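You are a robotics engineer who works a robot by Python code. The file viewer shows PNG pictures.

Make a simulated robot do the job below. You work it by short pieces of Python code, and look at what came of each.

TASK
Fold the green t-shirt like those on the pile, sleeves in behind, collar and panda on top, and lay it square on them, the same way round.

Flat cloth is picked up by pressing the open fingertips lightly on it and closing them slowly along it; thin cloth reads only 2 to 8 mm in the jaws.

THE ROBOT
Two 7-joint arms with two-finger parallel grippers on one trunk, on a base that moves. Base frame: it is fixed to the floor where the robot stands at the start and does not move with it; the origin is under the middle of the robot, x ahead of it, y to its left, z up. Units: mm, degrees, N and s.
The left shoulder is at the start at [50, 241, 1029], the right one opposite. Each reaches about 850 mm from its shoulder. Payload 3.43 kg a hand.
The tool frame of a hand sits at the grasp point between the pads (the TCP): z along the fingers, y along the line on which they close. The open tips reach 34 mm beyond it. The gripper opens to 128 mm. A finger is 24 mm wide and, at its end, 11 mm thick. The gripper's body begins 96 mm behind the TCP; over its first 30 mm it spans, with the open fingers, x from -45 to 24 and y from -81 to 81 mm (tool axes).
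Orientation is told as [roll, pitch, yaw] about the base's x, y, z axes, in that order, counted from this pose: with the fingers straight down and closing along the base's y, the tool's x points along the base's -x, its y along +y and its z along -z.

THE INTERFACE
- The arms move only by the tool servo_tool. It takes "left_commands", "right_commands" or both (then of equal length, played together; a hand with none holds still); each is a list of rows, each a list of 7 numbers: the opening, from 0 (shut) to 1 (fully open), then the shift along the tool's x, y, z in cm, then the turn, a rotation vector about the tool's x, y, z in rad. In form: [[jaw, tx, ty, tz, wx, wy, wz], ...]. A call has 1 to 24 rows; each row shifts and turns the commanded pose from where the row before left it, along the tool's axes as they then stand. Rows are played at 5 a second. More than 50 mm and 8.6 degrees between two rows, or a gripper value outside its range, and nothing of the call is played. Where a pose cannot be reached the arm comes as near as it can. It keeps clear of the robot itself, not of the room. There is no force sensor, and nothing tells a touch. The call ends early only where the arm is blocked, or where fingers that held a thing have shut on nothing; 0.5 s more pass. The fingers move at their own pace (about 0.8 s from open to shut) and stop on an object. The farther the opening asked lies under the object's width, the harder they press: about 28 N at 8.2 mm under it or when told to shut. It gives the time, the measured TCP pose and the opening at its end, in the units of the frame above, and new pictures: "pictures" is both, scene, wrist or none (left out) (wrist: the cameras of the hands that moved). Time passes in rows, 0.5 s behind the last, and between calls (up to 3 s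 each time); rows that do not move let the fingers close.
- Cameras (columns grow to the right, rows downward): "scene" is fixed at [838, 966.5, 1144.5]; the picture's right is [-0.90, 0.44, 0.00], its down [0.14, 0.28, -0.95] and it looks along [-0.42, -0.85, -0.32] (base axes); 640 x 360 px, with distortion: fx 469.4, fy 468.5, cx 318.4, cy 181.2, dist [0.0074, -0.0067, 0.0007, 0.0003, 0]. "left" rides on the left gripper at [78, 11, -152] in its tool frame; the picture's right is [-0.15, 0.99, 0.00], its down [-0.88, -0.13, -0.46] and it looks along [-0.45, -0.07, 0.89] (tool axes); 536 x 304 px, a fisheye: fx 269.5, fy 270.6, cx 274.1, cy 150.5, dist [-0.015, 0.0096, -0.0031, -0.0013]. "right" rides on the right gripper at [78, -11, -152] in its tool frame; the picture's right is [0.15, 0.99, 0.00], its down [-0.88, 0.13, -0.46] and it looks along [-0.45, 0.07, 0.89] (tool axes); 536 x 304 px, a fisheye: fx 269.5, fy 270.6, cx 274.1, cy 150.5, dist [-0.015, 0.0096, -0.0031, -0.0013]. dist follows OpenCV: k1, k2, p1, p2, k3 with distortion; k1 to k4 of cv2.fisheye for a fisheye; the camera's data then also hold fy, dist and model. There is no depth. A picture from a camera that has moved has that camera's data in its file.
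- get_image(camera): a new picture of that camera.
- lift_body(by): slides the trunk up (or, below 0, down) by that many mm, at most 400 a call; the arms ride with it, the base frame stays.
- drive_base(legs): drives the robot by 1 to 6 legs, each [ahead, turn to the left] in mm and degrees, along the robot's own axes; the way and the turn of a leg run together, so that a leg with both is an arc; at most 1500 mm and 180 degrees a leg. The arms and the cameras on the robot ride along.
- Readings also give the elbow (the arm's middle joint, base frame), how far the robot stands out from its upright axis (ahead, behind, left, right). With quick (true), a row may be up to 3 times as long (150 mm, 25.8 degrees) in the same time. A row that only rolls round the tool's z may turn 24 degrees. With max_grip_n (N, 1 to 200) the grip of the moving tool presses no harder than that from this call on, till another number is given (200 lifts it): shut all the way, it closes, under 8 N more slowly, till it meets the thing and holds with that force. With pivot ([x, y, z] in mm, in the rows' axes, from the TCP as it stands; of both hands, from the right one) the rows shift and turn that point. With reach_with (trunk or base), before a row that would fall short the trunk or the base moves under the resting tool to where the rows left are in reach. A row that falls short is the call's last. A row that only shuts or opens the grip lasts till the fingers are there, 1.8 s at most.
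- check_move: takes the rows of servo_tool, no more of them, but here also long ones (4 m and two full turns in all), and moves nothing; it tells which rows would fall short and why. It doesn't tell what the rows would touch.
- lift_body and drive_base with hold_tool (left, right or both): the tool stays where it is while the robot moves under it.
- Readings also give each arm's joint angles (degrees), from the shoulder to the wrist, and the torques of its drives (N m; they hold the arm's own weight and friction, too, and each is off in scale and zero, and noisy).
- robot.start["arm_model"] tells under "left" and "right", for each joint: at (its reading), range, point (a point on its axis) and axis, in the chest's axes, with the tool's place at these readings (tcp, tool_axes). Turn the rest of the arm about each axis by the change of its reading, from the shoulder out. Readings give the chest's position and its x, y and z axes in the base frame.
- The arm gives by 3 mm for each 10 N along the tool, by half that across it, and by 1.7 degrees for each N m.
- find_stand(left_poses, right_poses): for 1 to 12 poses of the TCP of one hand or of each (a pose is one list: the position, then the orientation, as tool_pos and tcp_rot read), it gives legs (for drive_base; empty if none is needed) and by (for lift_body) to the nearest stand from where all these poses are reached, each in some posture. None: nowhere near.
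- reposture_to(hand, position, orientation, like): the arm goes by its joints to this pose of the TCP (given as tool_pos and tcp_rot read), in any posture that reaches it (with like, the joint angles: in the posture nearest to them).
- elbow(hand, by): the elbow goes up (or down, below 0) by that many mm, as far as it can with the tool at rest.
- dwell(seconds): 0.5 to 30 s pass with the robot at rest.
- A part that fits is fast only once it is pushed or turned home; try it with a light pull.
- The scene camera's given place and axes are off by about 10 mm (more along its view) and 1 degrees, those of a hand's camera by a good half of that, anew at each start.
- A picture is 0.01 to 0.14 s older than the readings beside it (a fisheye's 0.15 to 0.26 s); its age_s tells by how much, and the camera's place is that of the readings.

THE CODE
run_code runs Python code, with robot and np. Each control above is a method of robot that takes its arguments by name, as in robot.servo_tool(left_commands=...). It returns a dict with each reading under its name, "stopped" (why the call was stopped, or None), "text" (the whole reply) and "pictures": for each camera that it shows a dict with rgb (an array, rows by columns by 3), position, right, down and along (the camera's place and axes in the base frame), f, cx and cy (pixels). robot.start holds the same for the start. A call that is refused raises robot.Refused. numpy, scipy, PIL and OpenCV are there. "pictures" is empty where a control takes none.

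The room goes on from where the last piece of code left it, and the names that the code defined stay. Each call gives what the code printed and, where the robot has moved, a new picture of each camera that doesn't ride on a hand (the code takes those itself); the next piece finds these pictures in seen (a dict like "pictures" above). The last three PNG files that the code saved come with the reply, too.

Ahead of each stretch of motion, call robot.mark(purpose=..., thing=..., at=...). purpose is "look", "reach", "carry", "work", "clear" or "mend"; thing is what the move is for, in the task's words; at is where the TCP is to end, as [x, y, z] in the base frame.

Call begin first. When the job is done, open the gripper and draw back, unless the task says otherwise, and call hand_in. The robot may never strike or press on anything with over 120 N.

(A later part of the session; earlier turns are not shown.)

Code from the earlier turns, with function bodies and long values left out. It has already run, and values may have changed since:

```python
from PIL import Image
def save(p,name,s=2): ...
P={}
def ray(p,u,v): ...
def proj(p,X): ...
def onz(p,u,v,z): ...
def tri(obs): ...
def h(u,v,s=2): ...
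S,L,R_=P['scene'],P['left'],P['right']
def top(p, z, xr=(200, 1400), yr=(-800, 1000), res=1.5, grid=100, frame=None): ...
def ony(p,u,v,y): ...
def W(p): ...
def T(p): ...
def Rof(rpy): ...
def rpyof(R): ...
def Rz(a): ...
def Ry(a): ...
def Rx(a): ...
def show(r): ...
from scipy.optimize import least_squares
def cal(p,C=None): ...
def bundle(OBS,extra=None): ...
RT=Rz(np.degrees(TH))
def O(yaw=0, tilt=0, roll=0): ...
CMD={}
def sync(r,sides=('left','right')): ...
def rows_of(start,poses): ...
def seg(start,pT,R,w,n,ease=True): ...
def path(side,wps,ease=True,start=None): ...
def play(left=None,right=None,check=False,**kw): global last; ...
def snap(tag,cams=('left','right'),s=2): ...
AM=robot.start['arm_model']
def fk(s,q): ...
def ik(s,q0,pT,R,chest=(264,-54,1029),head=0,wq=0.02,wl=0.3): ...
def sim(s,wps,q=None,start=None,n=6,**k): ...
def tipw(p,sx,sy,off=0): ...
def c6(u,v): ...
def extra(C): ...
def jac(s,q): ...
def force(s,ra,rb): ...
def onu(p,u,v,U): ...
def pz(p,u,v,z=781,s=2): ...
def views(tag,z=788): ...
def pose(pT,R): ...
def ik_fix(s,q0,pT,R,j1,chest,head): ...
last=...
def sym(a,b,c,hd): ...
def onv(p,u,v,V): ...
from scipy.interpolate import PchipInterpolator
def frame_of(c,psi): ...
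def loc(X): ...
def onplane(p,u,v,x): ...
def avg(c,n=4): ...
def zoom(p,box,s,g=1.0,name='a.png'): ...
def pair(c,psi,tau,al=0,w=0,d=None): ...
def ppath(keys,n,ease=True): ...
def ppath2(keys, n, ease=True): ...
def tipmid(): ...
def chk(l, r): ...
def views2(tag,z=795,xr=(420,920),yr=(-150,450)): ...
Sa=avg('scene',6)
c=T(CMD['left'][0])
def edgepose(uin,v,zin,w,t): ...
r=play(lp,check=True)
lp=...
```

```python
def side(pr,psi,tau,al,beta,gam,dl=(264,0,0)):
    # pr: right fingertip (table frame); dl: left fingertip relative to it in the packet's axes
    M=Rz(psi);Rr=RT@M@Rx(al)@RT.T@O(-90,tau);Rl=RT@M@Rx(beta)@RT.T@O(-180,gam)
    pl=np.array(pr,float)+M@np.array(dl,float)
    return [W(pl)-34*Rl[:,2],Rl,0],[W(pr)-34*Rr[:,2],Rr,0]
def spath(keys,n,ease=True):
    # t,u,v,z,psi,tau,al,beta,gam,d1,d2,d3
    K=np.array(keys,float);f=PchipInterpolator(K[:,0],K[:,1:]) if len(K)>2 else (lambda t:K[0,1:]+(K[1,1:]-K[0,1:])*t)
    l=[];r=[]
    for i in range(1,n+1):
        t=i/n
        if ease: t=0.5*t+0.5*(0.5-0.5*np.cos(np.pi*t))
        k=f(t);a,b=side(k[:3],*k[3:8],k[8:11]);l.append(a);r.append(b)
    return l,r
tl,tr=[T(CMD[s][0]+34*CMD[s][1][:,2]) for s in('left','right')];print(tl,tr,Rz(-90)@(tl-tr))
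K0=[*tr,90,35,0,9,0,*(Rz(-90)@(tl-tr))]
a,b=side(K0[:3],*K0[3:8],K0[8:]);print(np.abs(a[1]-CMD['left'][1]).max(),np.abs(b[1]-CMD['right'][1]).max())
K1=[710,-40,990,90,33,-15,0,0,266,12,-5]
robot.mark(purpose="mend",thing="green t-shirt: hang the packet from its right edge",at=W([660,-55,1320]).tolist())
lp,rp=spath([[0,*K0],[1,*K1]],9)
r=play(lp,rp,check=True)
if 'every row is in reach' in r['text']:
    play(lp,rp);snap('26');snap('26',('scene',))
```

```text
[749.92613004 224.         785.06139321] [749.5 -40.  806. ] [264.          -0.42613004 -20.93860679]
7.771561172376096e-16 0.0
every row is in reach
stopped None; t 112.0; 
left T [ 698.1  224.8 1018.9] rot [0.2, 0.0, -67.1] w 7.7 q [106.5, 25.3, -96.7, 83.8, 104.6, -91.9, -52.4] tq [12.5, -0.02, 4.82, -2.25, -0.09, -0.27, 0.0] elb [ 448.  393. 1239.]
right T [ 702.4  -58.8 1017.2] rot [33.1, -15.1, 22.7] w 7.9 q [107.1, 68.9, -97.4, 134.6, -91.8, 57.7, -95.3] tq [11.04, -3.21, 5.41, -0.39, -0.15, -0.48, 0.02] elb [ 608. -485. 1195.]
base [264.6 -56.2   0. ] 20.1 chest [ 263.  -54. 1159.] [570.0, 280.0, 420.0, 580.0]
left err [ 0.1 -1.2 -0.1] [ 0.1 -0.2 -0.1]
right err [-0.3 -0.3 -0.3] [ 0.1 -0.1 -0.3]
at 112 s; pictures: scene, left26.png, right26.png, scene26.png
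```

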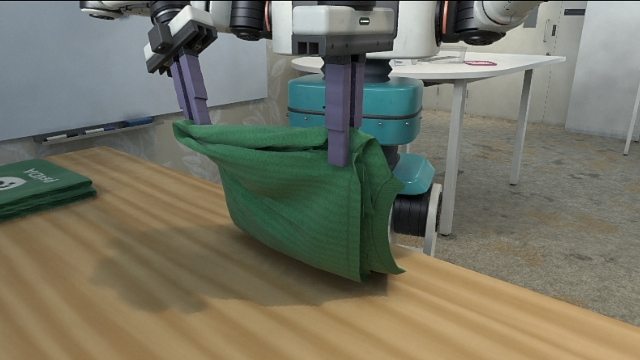

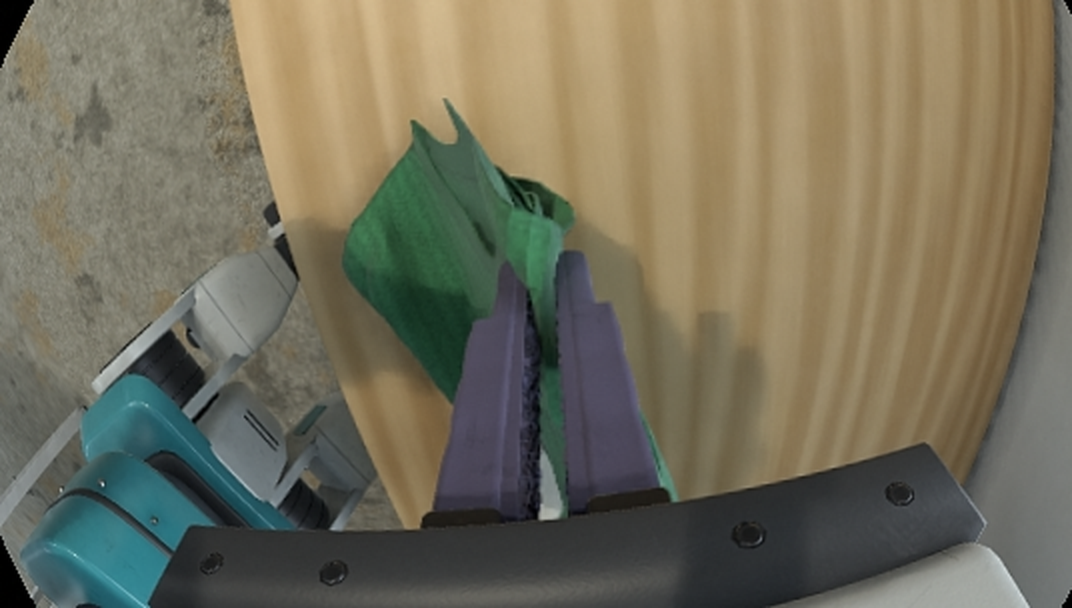

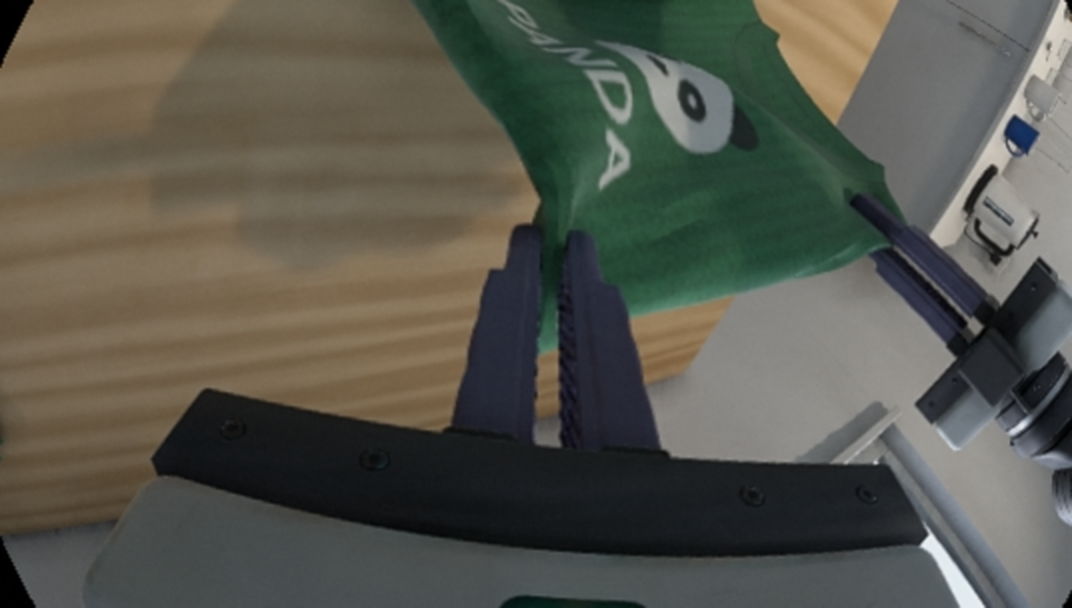

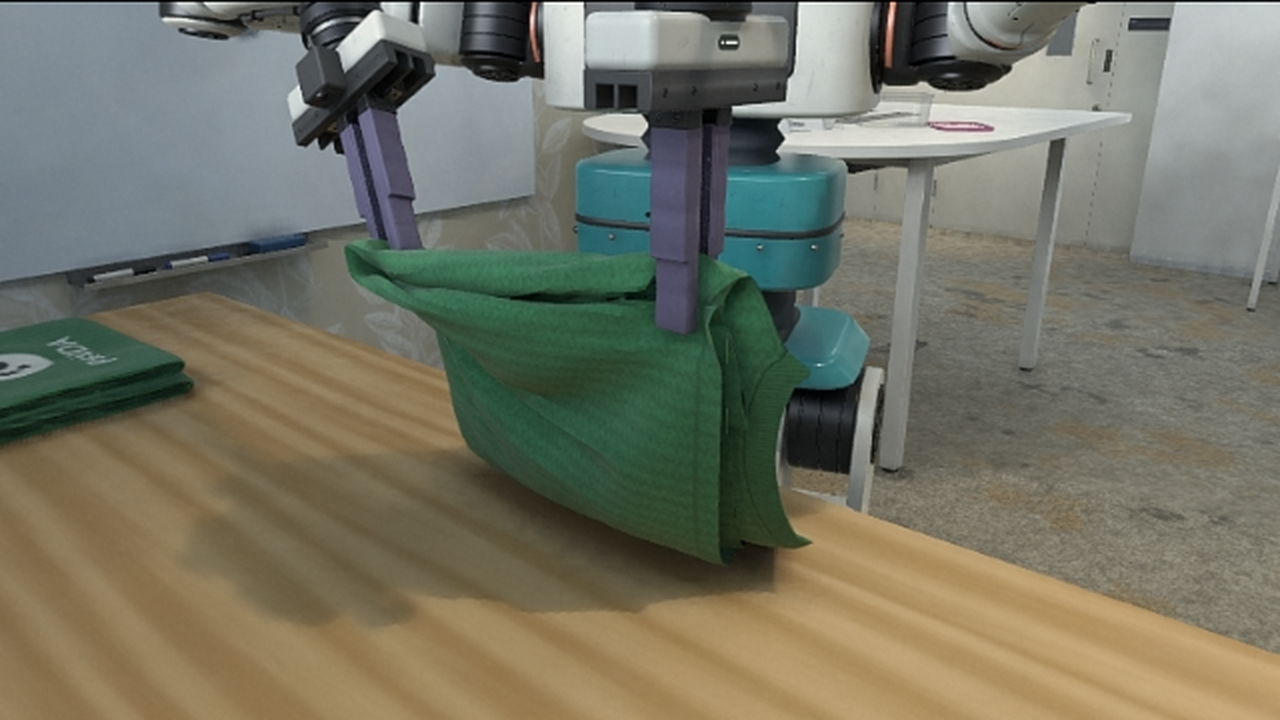

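```python
K2=[700,-40,1255,90,40,-5,-25,0,267,14,-5]
lp,rp=spath([[0,*K1],[1,*K2]],12)
r=play(lp,rp,check=True)
if 'every row is in reach' in r['text']:
    play(lp,rp);snap('27');snap('27',('scene',))
```

```text
every row is in reach
stopped None; t 116.0; 
left T [ 670.7  225.4 1280.6] rot [24.9, -0.1, -67.5] w 7.6 q [129.8, 30.6, -82.0, 83.3, 107.5, -100.3, -52.0] tq [9.53, 0.11, 3.58, -3.81, -0.51, 0.23, 0.01] elb [ 377.  394. 1338.]
right T [ 697.4  -62.7 1280.4] rot [40.1, -5.3, 22.9] w 8.1 q [128.6, 56.3, -79.7, 100.9, -51.9, 84.8, -102.9] tq [12.02, -4.22, 4.87, -2.16, -0.02, -0.43, 0.07] elb [ 614. -445. 1279.]
base [264.6 -56.2   0. ] 20.1 chest [ 263.  -54. 1158.] [510.0, 280.0, 450.0, 550.0]
left err [-1.  -1.6 -0.2] [-0.1  0.1 -0.5]
right err [-0.4 -0.8 -0.5] [ 0.2 -0.2 -0.1]
at 117 s; pictures: scene, left27.png, right27.png, scene27.png
```

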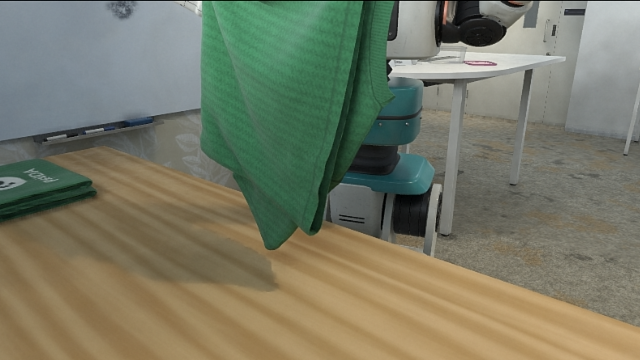

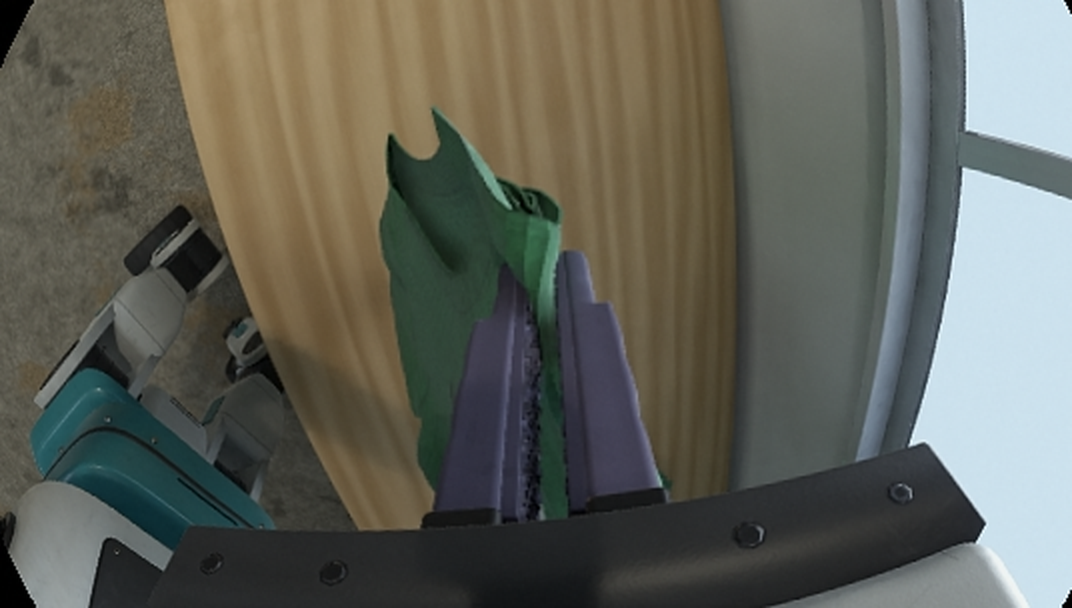

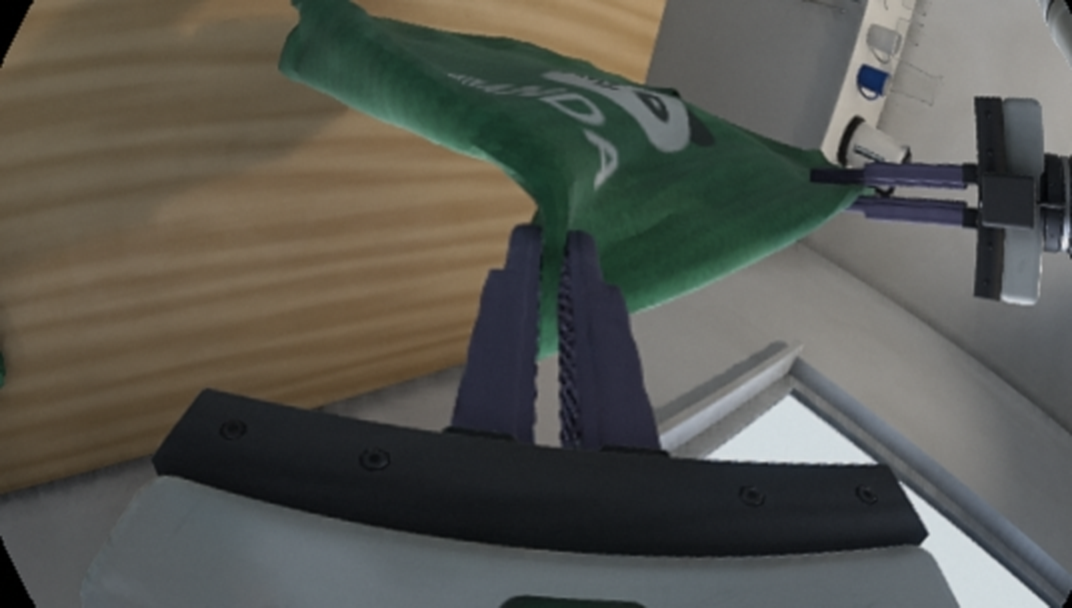

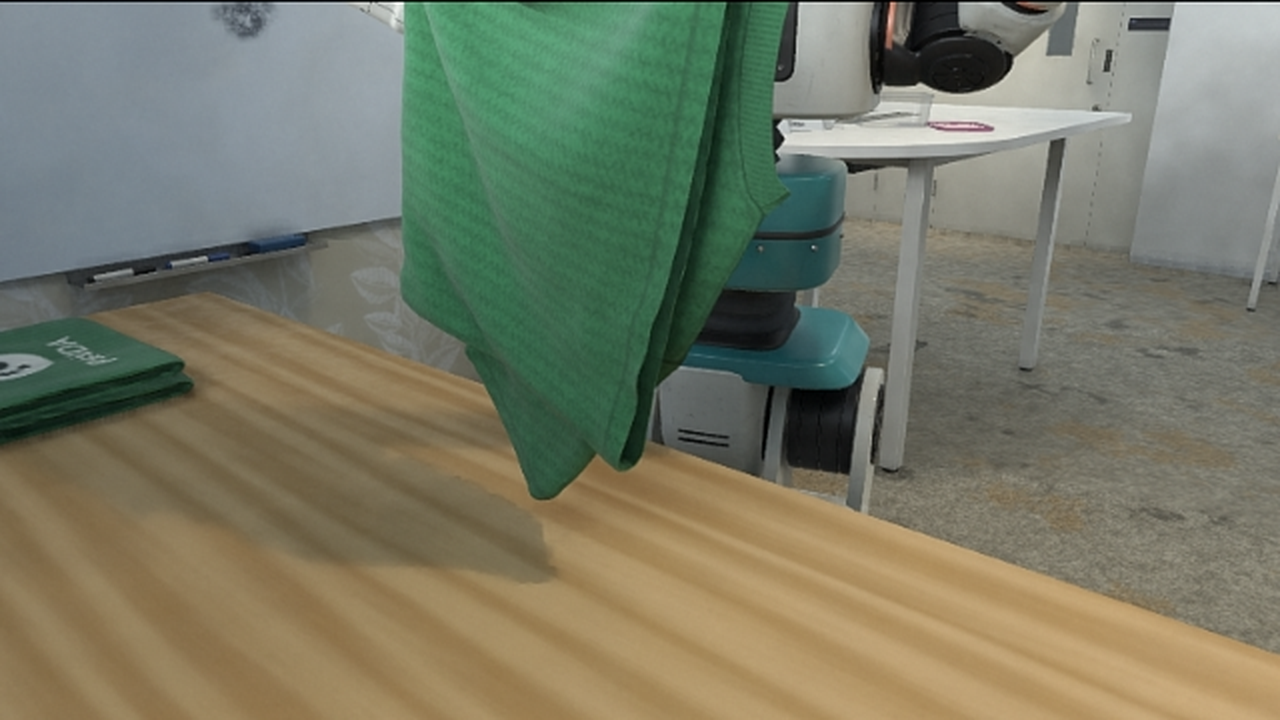

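```python
for n,(u,v),U in (('fold corner',(402,297),675),('fold top',(404,10),690),('edge mid',(466,342),690),('hem corner',(625,468),715),('hem top',(727,4),700),('sleeve tip',(543,497),675),('neck',(790,192),670),('seam',(680,365),670)): print(n,onu(S,*h(u,v),U),onu(S,*h(u,v),U-20))
L27,R27=P['left27'],P['right27']
for nm,o in [('neck low',[(S,790,192),(L27,390,134)]),('fold corner',[(S,402,295),(R27,280,70)])]:
    X,e=tri([(cal(p),*h(u,v)) for p,u,v in o]);print(nm,T(X).round(),e)
zoom(avg('scene',5),(180,0,420,270),4,1.4,'a.png')
zoom(avg('right',4),(120,0,450,190),4,2.0,'b.png')
```

```text
fold corner [675. -90. 942.] [ 655. -117.  933.]
fold top [ 690.  -38. 1166.] [ 670.  -64. 1167.]
edge mid [690.   8. 926.] [670. -17. 916.]
hem corner [715. 189. 884.] [695. 172. 872.]
hem top [ 700.  248. 1165.] [ 680.  234. 1165.]
sleeve tip [675.  71. 808.] [655.  50. 794.]
neck [ 670.  274. 1066.] [ 650.  262. 1062.]
seam [670. 199. 945.] [650. 184. 936.]
neck low [ 669.  273. 1066.] [0.4, 0.4]
fold corner [686. -75. 948.] [0.1, 0.1]
at 117 s; pictures: a.png, b.png
```

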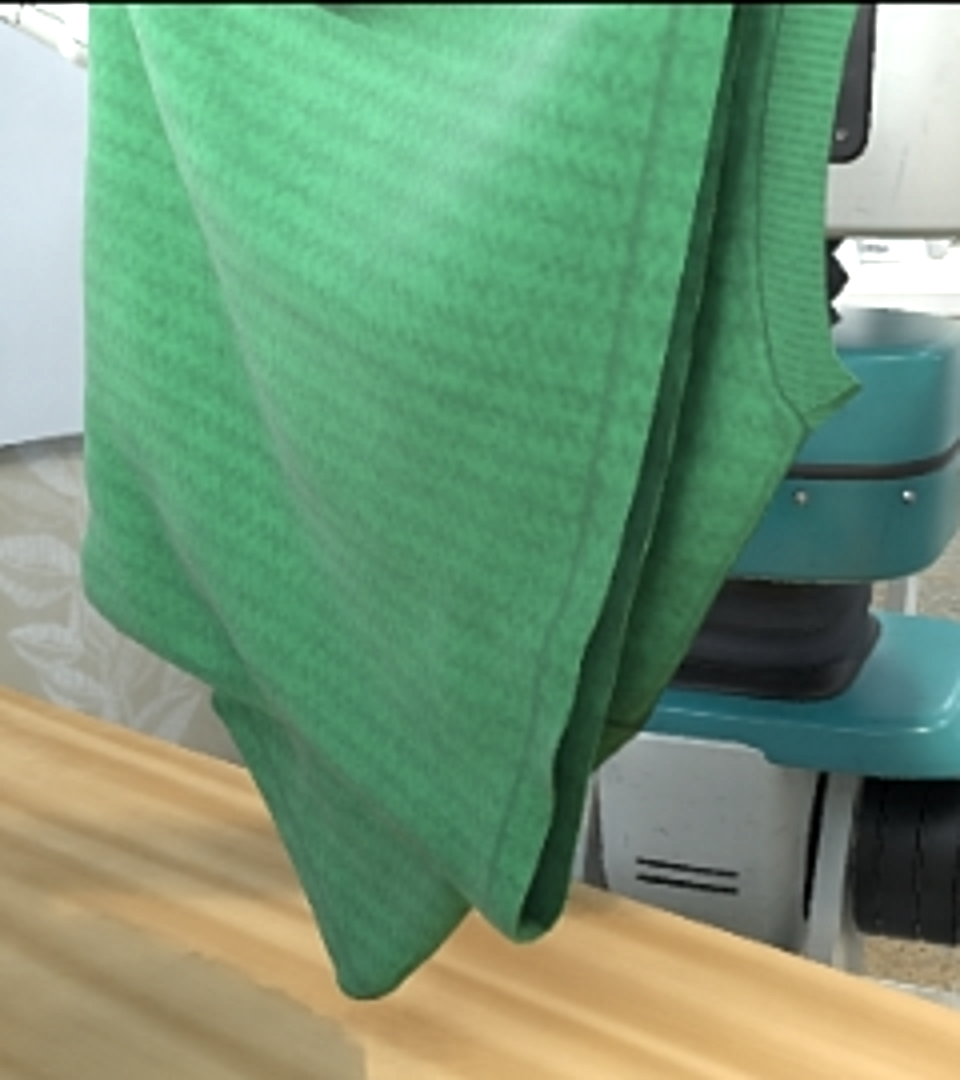

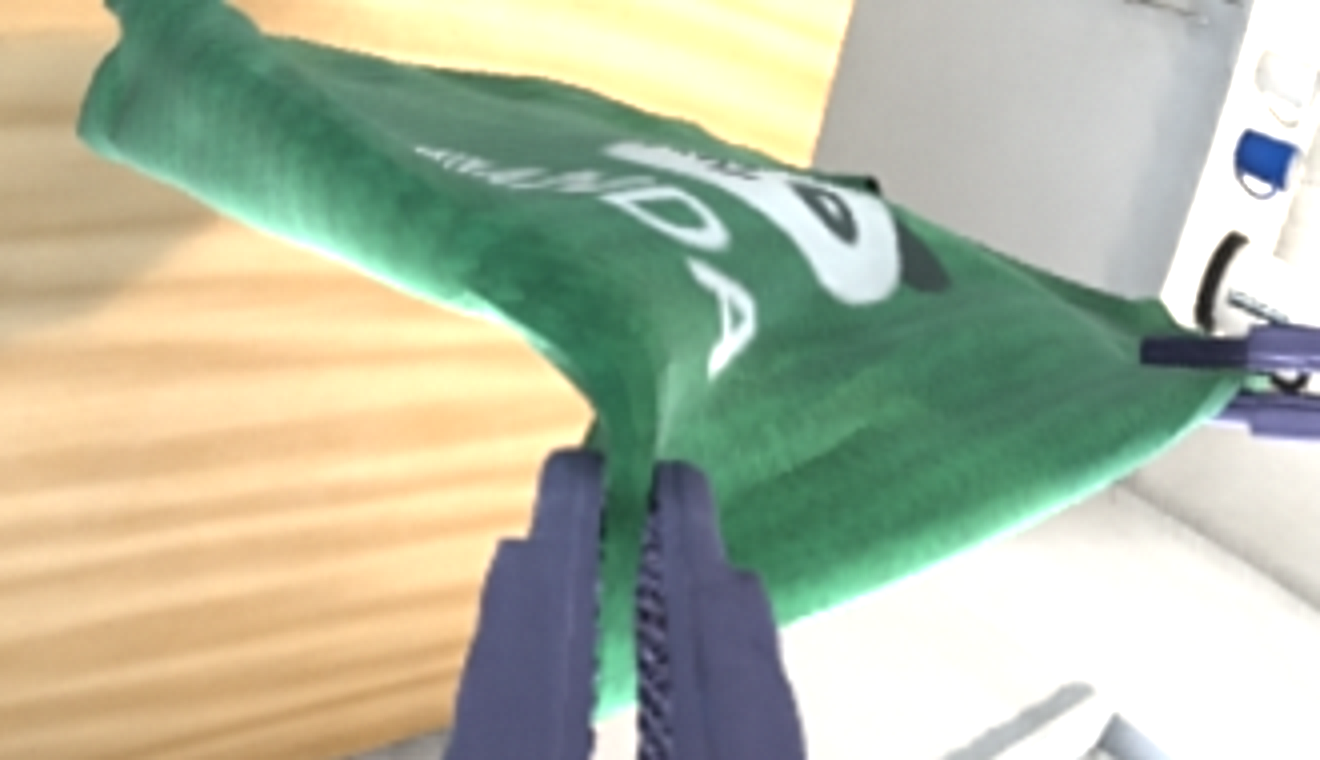

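```python
import itertools
def z4(u,v): return ((u+.5)/4-.5+120,(v+.5)/4-.5)
for n,(u,v) in dict(A=(712,375),D=(690,230),N=(590,190),Pf=(420,152)).items(): print(n,onu(R27,*z4(u,v),690),onu(R27,*z4(u,v),675))
def margin(s,q):
    rg=np.array(AM[s]['range']);m=np.minimum(q-rg[:,0],rg[:,1]-q);m[3]=min(q[3]-25,144-q[3]);return m.min()
def test(base,hd,key,qs):
    a,b=side(key[:3],*key[3:8],key[8:11]);out=[]
    for s,c in (('left',a),('right',b)):
        q,e,er,el=ik(s,qs[s],T(c[0]),c[1],chest=base,head=hd);wr=fk(s,q)[2][5]
        out.append((s,q.round(),round(e),round(margin(s,q)),wr.round()))
    return out
qs={'left':[125,10,-110,60,100,-80,-90],'right':[120,10,-110,90,-70,70,-30]}
keys={'start':[709,-700,1270,0,35,-10,-35,30,267,0,40],'rev':[709,-460,1025,0,20,0,0,15,267,5,40],'end':[709,-675,838,0,35,0,0,25,265,-15,-12]}
for base,hd in (((335,-450,1200),-25),((320,-480,1200),-20),((330,-450,1200),-32),((300,-490,1200),-28)):
    print(base,hd)
    for k,key in keys.items():
        for o in test(base,hd,key,qs): print('  ',k,*o)
```

```text
A [ 690.   18. 1218.] [ 675.  -15. 1248.]
D [ 690.  130. 1087.] [ 675.   77. 1140.]
N [ 690.  125. 1028.] [ 675.   73. 1092.]
Pf [690.  78. 962.] [ 675.   34. 1037.]
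(335, -450, 1200) -25
   start left [ 128.   12. -100.   53.  103.  -69. -102.] 0 28 [508. 109. 302.]
   start right [146.  31. -96. 106. -71.  83. -42.] 0 24 [288. -99. 288.]
   rev left [ 121.   37. -116.   82.  102.  -82. -115.] 0 31 [520. 237. 126.]
   rev right [ 127.   -9. -101.  102.  -77.   65.   -6.] 0 14 [260. 110.  79.]
   end left [  87.   -9. -122.   36.   88.  -61. -102.] 0 11 [ 577.    4. -129.]
   end right [  88.   31. -119.  127. -149.   63.    2.] 0 15 [ 294. -111. -141.]
(320, -480, 1200) -20
   start left [ 126.    8.  -98.   47.  106.  -69. -109.] 0 22 [519.  97. 302.]
   start right [147.  29. -98. 106. -70.  85. -37.] 0 23 [282. -91. 288.]
   rev left [ 118.   32. -114.   75.  102.  -81. -122.] 0 33 [542. 224. 126.]
   rev right [ 126.  -11. -102.   98.  -77.   67.   -4.] 0 12 [272. 120.  79.]
   end left [  84.  -13. -119.   29.   87.  -61. -110.] 0 4 [ 579.  -13. -129.]
   end right [  89.   28. -120.  127. -149.   67.    9.] 0 15 [ 287. -103. -141.]
(330, -450, 1200) -32
   start left [ 131.   23. -103.   63.  101.  -71.  -97.] 0 38 [495. 172. 302.]
   start right [143.  24. -95. 100. -71.  79. -46.] 0 27 [302. -61. 288.]
   rev left [ 126.   48. -119.   89.   99.  -84. -112.] 0 28 [491. 301. 126.]
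   rev right [124. -15. -98.  95. -78.  66. -12.] 0 8 [248. 143.  79.]
   end left [  91.    4. -125.   52.   86.  -60.  -93.] 0 22 [ 577.   77. -129.]
   end right [  88.   23. -118.  120. -145.   59.   -3.] 0 19 [ 309.  -72. -141.]
(300, -490, 1200) -28
   start left [ 128.   22. -101.   57.  103.  -70. -105.] 0 32 [513. 187. 302.]
   start right [144.  18. -96.  96. -71.  80. -42.] 0 26 [305. -32. 288.]
   rev left [ 123.   45. -118.   81.  100.  -82. -121.] 0 29 [519. 315. 126.]
   rev right [122. -20. -98.  85. -78.  69. -13.] 0 3 [266. 175.  79.]
   end left [  90.    4. -124.   47.   87.  -58. -100.] 0 22 [ 588.   86. -129.]
   end right [  90.   17. -118.  116. -143.   61.    3.] 0 21 [ 311.  -44. -141.]
at 117 s; pictures: none, as the robot has not moved
```

```python
def simlegs(p,legs):
    u,v,a=p
    for d,t in legs:
        c=d*(np.sinc(t/360));m=np.radians(a+t/2);u+=c*np.cos(m);v+=c*np.sin(m);a+=t
    return np.array([u,v,a])
p0=(264.6,-56.2,20.1)
so=least_squares(lambda x:simlegs(p0,[[-240,0],[0,x[0]],[x[1],x[2]]])-[333,-450,-27],[-83,440,36]);x=so.x;legs=[[-240,0],[0,float(x[0])],[float(x[1]),float(x[2])]];print(legs)
robot.mark(purpose="carry",thing="green t-shirt, to the pile",at=W([690,-675,866]).tolist())
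r=robot.lift_body(by=45);last=r
r=robot.drive_base(legs=legs);last=r;show(r);sync(r)
snap('28');snap('28',('scene',),0)
```

```text
[[-240, 0], [0, -86.42052649816497], [436.56989510116716, 39.320526498164966]]
stopped stopped in leg 3: the robot was blocked (the scanner: something stands in the base's way); the commanded pose is now the measured one; t 130.0; 
left T [ 774.8 -571.5 1325.2] rot [25.1, -0.1, -117.6] w 7.6 q [130.4, 30.6, -83.0, 83.5, 107.8, -99.7, -51.5] tq [9.8, -0.32, 3.67, -3.94, -0.46, 0.23, 0.01] elb [ 718. -236. 1385.]
right T [ 569.5 -774.4 1324.6] rot [40.0, -5.1, -27.7] w 7.9 q [128.5, 56.2, -79.7, 100.7, -51.8, 84.8, -102.9] tq [12.3, -5.3, 4.95, -2.01, 0.03, -0.53, 0.11] elb [ 221. -953. 1324.]
base [ 300.3 -433.6    0. ] -30.3 chest [ 300. -433. 1203.] [510.0, 280.0, 450.0, 550.0]
at 130 s; pictures: scene, left28.png, right28.png
```

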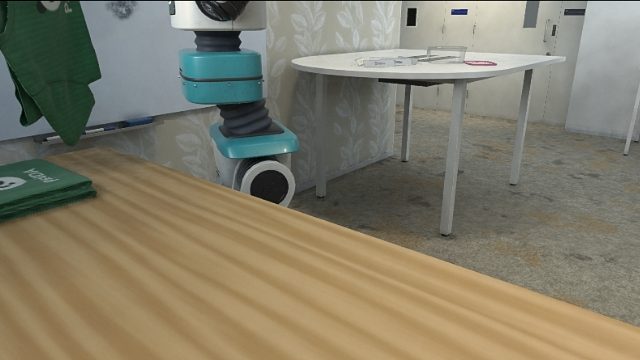

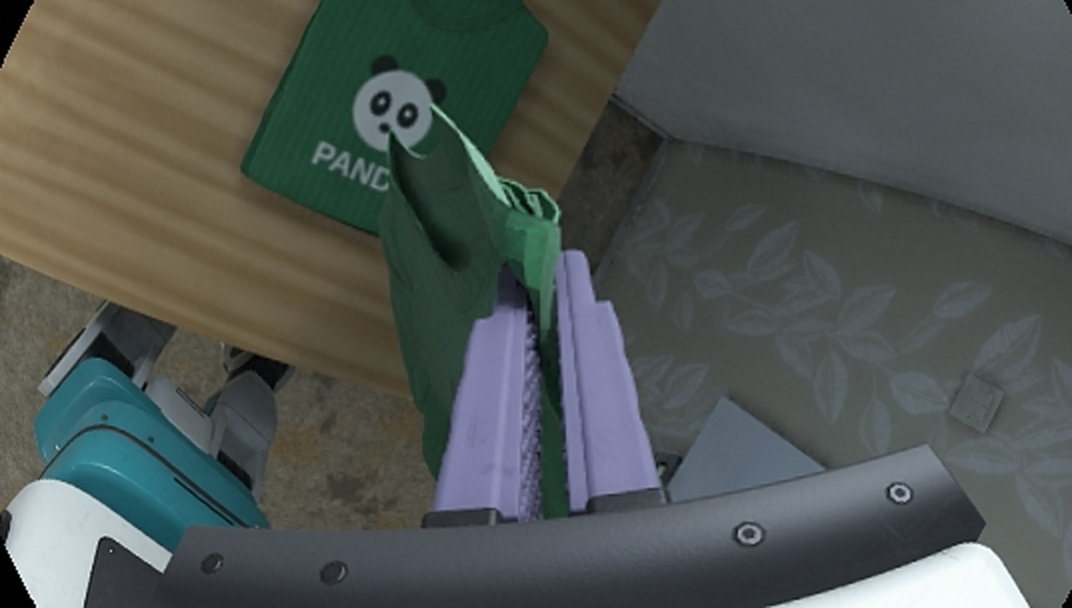

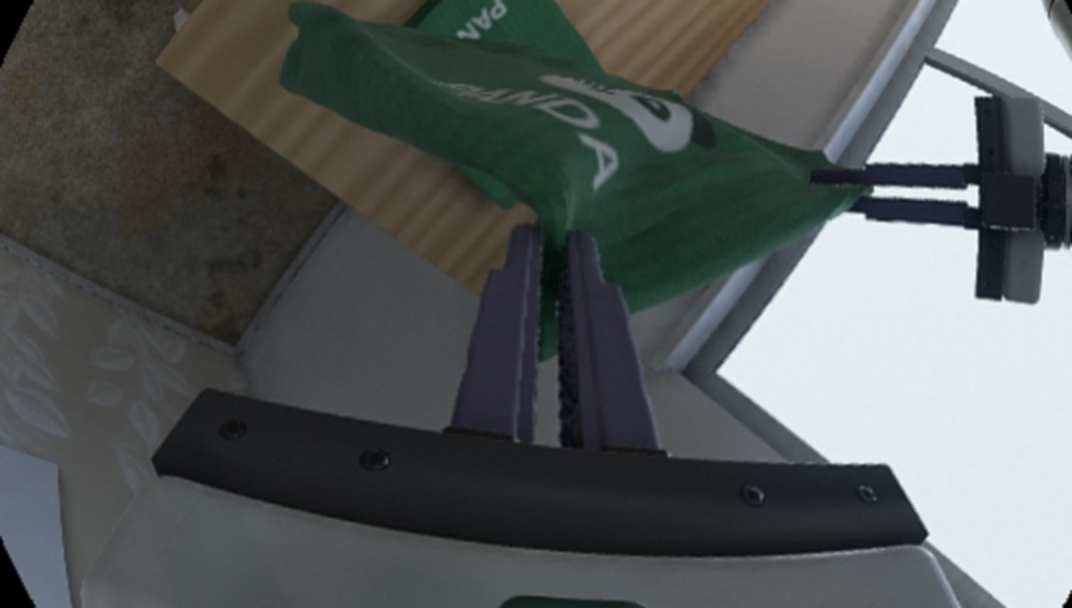

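```python
L28=P['left28']
Image.fromarray(np.hstack([top(cal(L28),812,(650,1100),(-780,-380),0.7,50,W),top(cal(P['scene28']),812,(650,1100),(-780,-380),0.7,50,W)])).point(lambda x:min(255,x*1.4)).save('a.png')
keys={'start':[709,-700,1270,0,35,-10,-35,30,267,0,40],'rev':[709,-460,1025,0,20,0,0,15,267,5,40],'end':[709,-675,838,0,35,0,0,25,265,-15,-12],'end2':[709,-675,838,0,35,0,-10,32,265,-15,-12],'end3':[709,-675,838,0,35,0,20,25,265,-15,-12]}
for base,hd in (((300,-433,1203),-30.3),((300,-433,1203),-36),((300,-433,1150),-45)):
    print(base,hd)
    for k,key in keys.items():
        for o in test(base,hd,key,qs): print('  ',k,*o)
```

```text
(300, -433, 1203) -30.3
   start left [ 126.   15. -102.   47.  103.  -70. -106.] 0 22 [534. 158. 299.]
   start right [141.  24. -98.  96. -72.  78. -50.] 0 29 [335. -69. 285.]
   rev left [ 121.   40. -117.   77.  101.  -82. -117.] 0 30 [534. 287. 123.]
   rev right [ 122.  -13. -101.   92.  -78.   66.  -16.] 0 10 [287. 136.  76.]
   end left [  83.   -8. -121.   23.   91.  -61. -111.] 0 -2 [ 613.   61. -132.]
   end right [  89.   24. -117.  115. -142.   55.   -7.] 0 22 [ 342.  -81. -144.]
   end2 left [  90.    4. -127.   53.   75.  -49.  -81.] 0 20 [ 568.   80. -151.]
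   end2 right [  89.   24. -117.  115. -142.   55.   -7.] 0 22 [ 342.  -81. -144.]
   end3 left [  77.  -18. -119.    8.   80.  -69. -121.] 23 -17 [ 601.   17. -142.]
   end3 right [  89.   24. -117.  115. -142.   55.   -7.] 0 22 [ 342.  -81. -144.]
(300, -433, 1203) -36
   start left [ 129.   24. -104.   57.  100.  -70. -100.] 0 32 [516. 210. 299.]
   start right [139.  18. -96.  91. -72.  76. -53.] 0 31 [340. -36. 285.]
   rev left [ 125.   50. -120.   84.   98.  -84. -115.] 0 27 [503. 338. 123.]
   rev right [120. -18. -98.  87. -79.  67. -21.] 0 5 [272. 164.  76.]
   end left [  88.    6. -124.   43.   88.  -60.  -99.] 0 18 [ 604.  121. -132.]
   end right [  89.   18. -117.  110. -139.   52.  -10.] 0 25 [ 348.  -46. -144.]
   end2 left [  92.   14. -127.   64.   70.  -50.  -74.] 0 20 [ 557.  136. -151.]
   end2 right [  89.   18. -117.  110. -139.   52.  -10.] 0 25 [ 348.  -46. -144.]
   end3 left [  78.  -13. -118.    8.   81.  -73. -120.] 14 -17 [ 618.   68. -143.]
   end3 right [  89.   18. -117.  110. -139.   52.  -10.] 0 25 [ 348.  -46. -144.]
(300, -433, 1150) -45
   start left [ 137.   32. -106.   57.  100.  -79. -102.] 0 32 [477. 289. 352.]
   start right [140.   5. -90.  72. -67.  80. -65.] 0 28 [341.  18. 338.]
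   rev left [ 135.   63. -119.   89.   95.  -96. -114.] 0 19 [444. 413. 176.]
   rev right [123. -23. -90.  79. -75.  71. -31.] 3 0 [245. 196. 128.]
   end left [ 100.   24. -127.   66.   86.  -63.  -89.] 0 20 [578. 214. -79.]
   end right [  98.    8. -114.  105. -125.   48.  -19.] 0 31 [351.   9. -91.]
   end2 left [ 102.   31. -128.   81.   68.  -56.  -69.] 0 19 [529. 222. -98.]
   end2 right [  98.    8. -114.  105. -125.   48.  -19.] 0 31 [351.   9. -91.]
   end3 left [  89.    3. -126.   29.   91.  -82. -111.] 0 4 [637. 155. -94.]
   end3 right [  98.    8. -114.  105. -125.   48.  -19.] 0 31 [351.   9. -91.]
at 130 s; pictures: a.png
```

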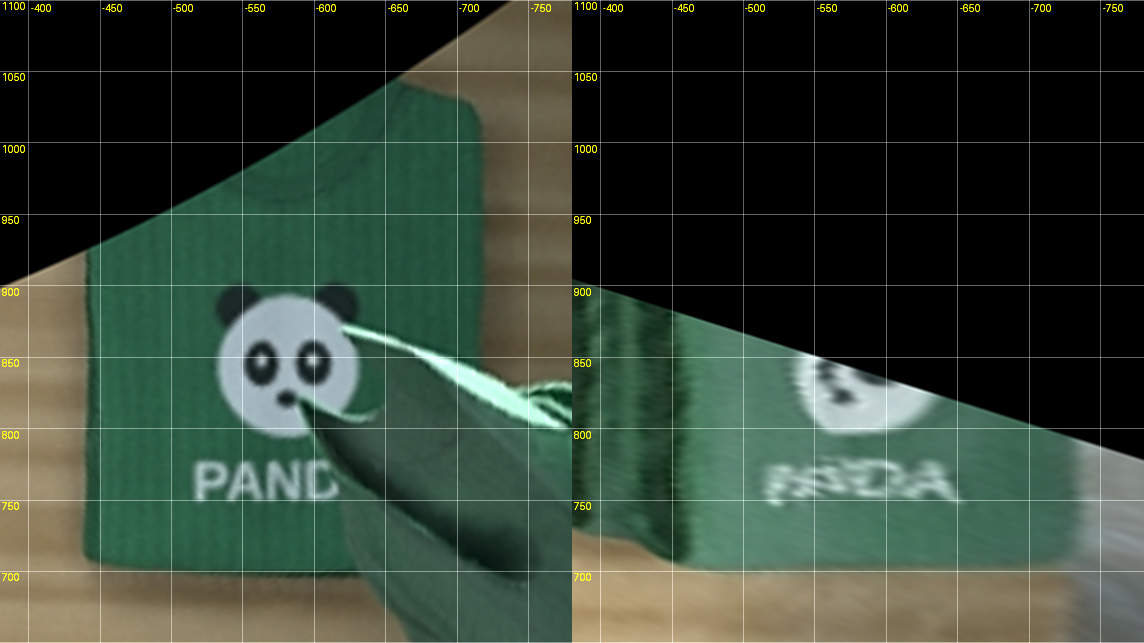

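```python
def curkey():
    tl,tr=[T(CMD[s][0]+34*CMD[s][1][:,2]) for s in('left','right')];return tl,tr
tl,tr=curkey();psi0=90-50.4
Kc=[*tr,psi0,40,-5,-25,0,*(Rz(-psi0)@(tl-tr))];print(np.round(Kc,1))
a,b=side(Kc[:3],*Kc[3:8],Kc[8:]);print(np.abs(a[1]-CMD['left'][1]).max(),np.abs(b[1]-CMD['right'][1]).max())
KS=[713,-712,1280,0,38,-10,-42,24,266,10,36]
lp,rp=spath([[0,*Kc],[1,*KS]],14)
KW=[[0,*KS],[0.1,713,-700,1258,0,38,-10,-41,24,266,10,36],[0.3,713,-640,1222,0,35,-8,-33,22,266,10,36],[0.68,713,-542,1126,0,28,-4,-15,16,266,10,36],[1,713,-457,1041,0,22,0,0,12,266,10,36]]
l2,r2=spath(KW,10)
r=play(lp+l2,rp+r2,check=True)
if 'every row is in reach' in r['text']:
    play(lp,rp);snap('29');snap('29',('scene',))
```

```text
[ 587.9 -762.3 1298.7   39.6   40.    -5.   -25.     0.   265.6   13.5   -4.2]
0.0034417355314861064 0.004553180806636747
every row is in reach
stopped None; t 133.7; 
left T [ 964.6 -681.2 1338.5] rot [44.7, 17.6, -140.2] w 7.6 q [117.0, 18.6, -80.1, 47.1, 92.1, -73.7, -107.9] tq [13.79, 1.19, 3.35, -0.81, -0.48, 1.33, 0.0] elb [ 736. -317. 1343.]
right T [ 691.9 -707.2 1306.9] rot [37.9, -10.1, -67.1] w 7.9 q [138.3, 26.0, -94.0, 97.0, -76.7, 79.2, -49.8] tq [14.62, 0.84, 4.83, -2.64, -0.36, -0.24, 0.1] elb [ 327. -865. 1418.]
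base [ 300.3 -433.6    0. ] -30.3 chest [ 300. -433. 1204.] [730.0, 280.0, 390.0, 420.0]
left err [-0.5  0.1 -0.6] [-0.1 -0.1  0.2]
right err [-0.2  0.2  0.5] [-0.1  0.1 -0.1]
at 134 s; pictures: scene, left29.png, right29.png, scene29.png
```

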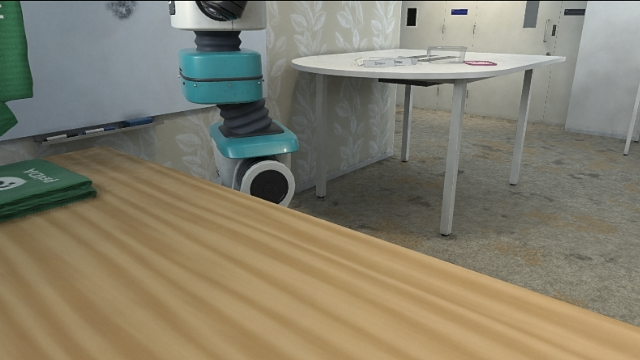

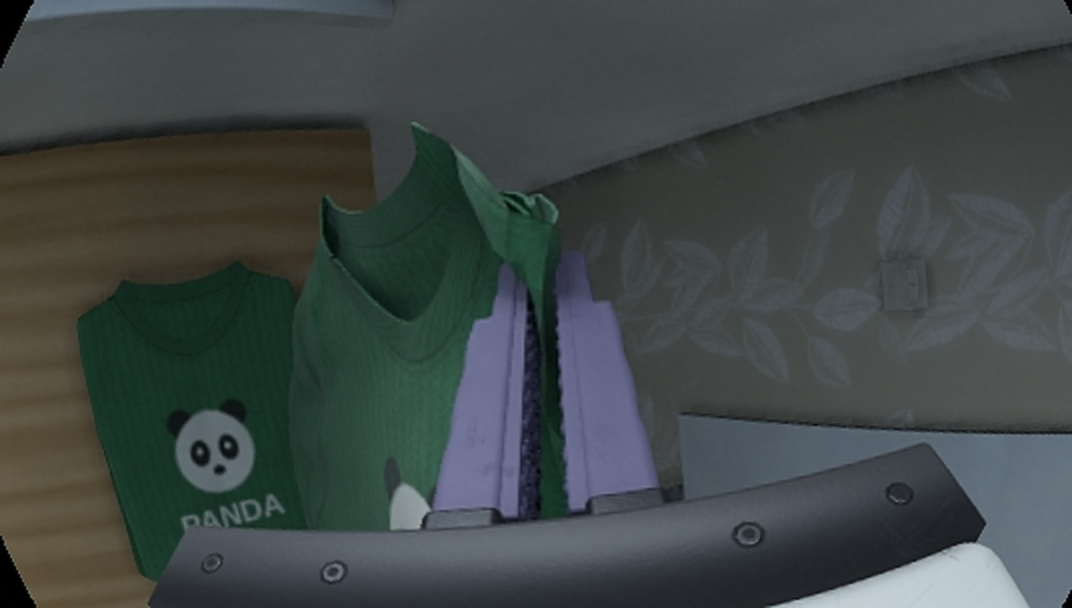

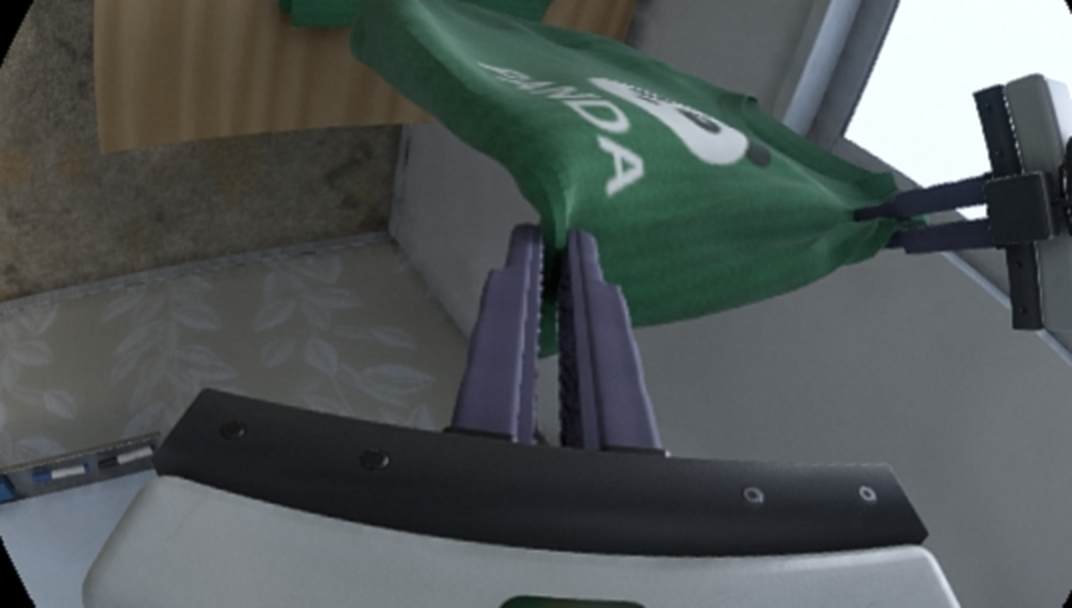

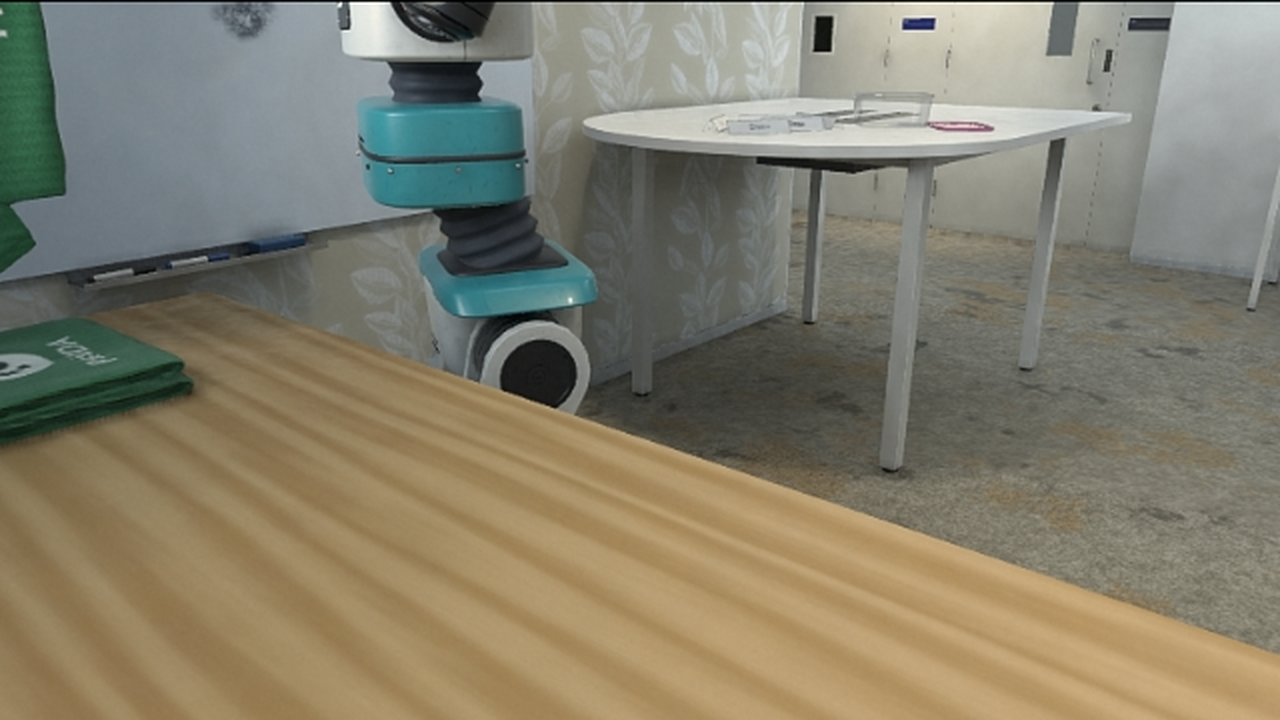

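```python
L29,R29=P['left29'],P['right29']
for nm,o in [('fold corner',[(S,64,192),(R29,355,55)]),('neck low',[(L29,326,197),(R29,753,97)]),('neck up',[(L29,414,123),(R29,893,175)])]:
    X,e=tri([(cal(p),*h(u,v)) for p,u,v in o]);print(nm,T(X).round(),e)
for n,(u,v) in dict(corner=(64,192),armpit=(10,203),low=(36,243),top=(46,4),Pletter=(6,20)).items(): print(n,onv(S,*h(u,v),-690))
top(cal(L29),812,(650,1100),(-780,-380),0.6,50,W).point(lambda x:min(255,x*1.6)).save('a.png')
```

```text
fold corner [ 716. -708.  977.] [14.5, 14.5]
neck low [1053. -675. 1140.] [2.3, 2.3]
neck up [1044. -667. 1299.] [0.9, 0.9]
corner [ 708. -690.  973.]
armpit [ 766. -690.  968.]
low [ 748. -690.  918.]
top [ 688. -690. 1182.]
Pletter [ 732. -690. 1165.]
at 134 s; pictures: a.png
```

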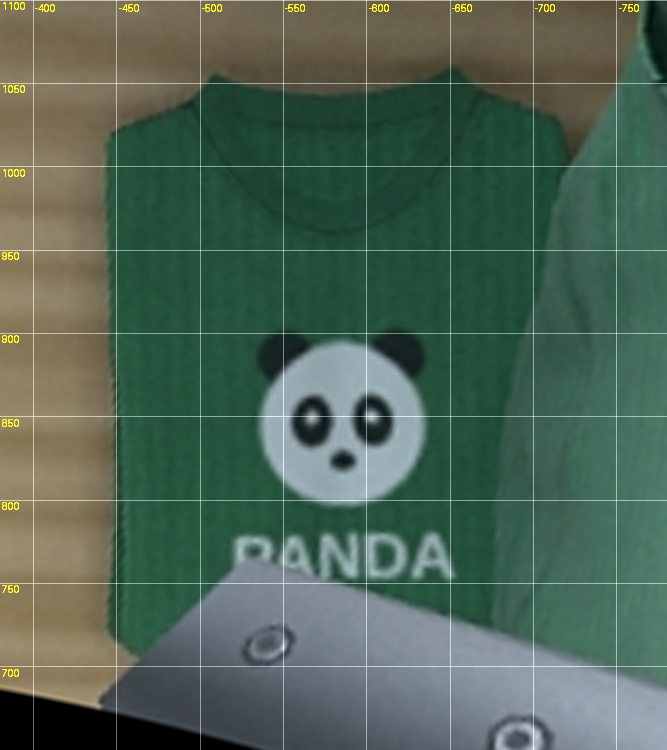

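```python
robot.mark(purpose="work",thing="green t-shirt: lay the left sleeve and side on the pile, to go behind",at=W([700,-457,1068]).tolist())
K3=[713,-620,1203,0,34,-8,-30,20,266,-2,36]
lp,rp=spath([[0,*KS],[0.25,713,-698,1254,0,38,-10,-41,24,266,4,36],[1,*K3]],8)
play(lp,rp);snap('30');snap('30',('scene',),0);zoom(P['scene30'],(0,0,200,240),4,1.6,'a.png')
```

```text
stopped None; t 136.3; 
left T [ 966.9 -606.3 1266.2] rot [31.7, 17.1, -146.7] w 7.6 q [114.8, 29.5, -84.0, 59.5, 94.6, -81.2, -111.4] tq [13.81, -0.22, 4.15, -1.13, -0.41, 0.9, -0.04] elb [ 752. -263. 1322.]
right T [ 693.1 -616.  1231.1] rot [34.3, -8.0, -67.3] w 7.7 q [136.2, 14.5, -95.3, 102.7, -78.0, 74.7, -32.4] tq [14.41, 3.71, 5.16, -2.55, -0.3, -0.13, 0.04] elb [ 374. -825. 1422.]
base [ 300.3 -433.6    0. ] -30.3 chest [ 300. -433. 1203.] [700.0, 280.0, 440.0, 350.0]
left err [-0.5 -0.3 -0.5] [-0.2  0.  -0.1]
right err [-0.9  0.1  0.2] [ 0.1 -0.3 -0.3]
at 137 s; pictures: scene, left30.png, right30.png, a.png
```

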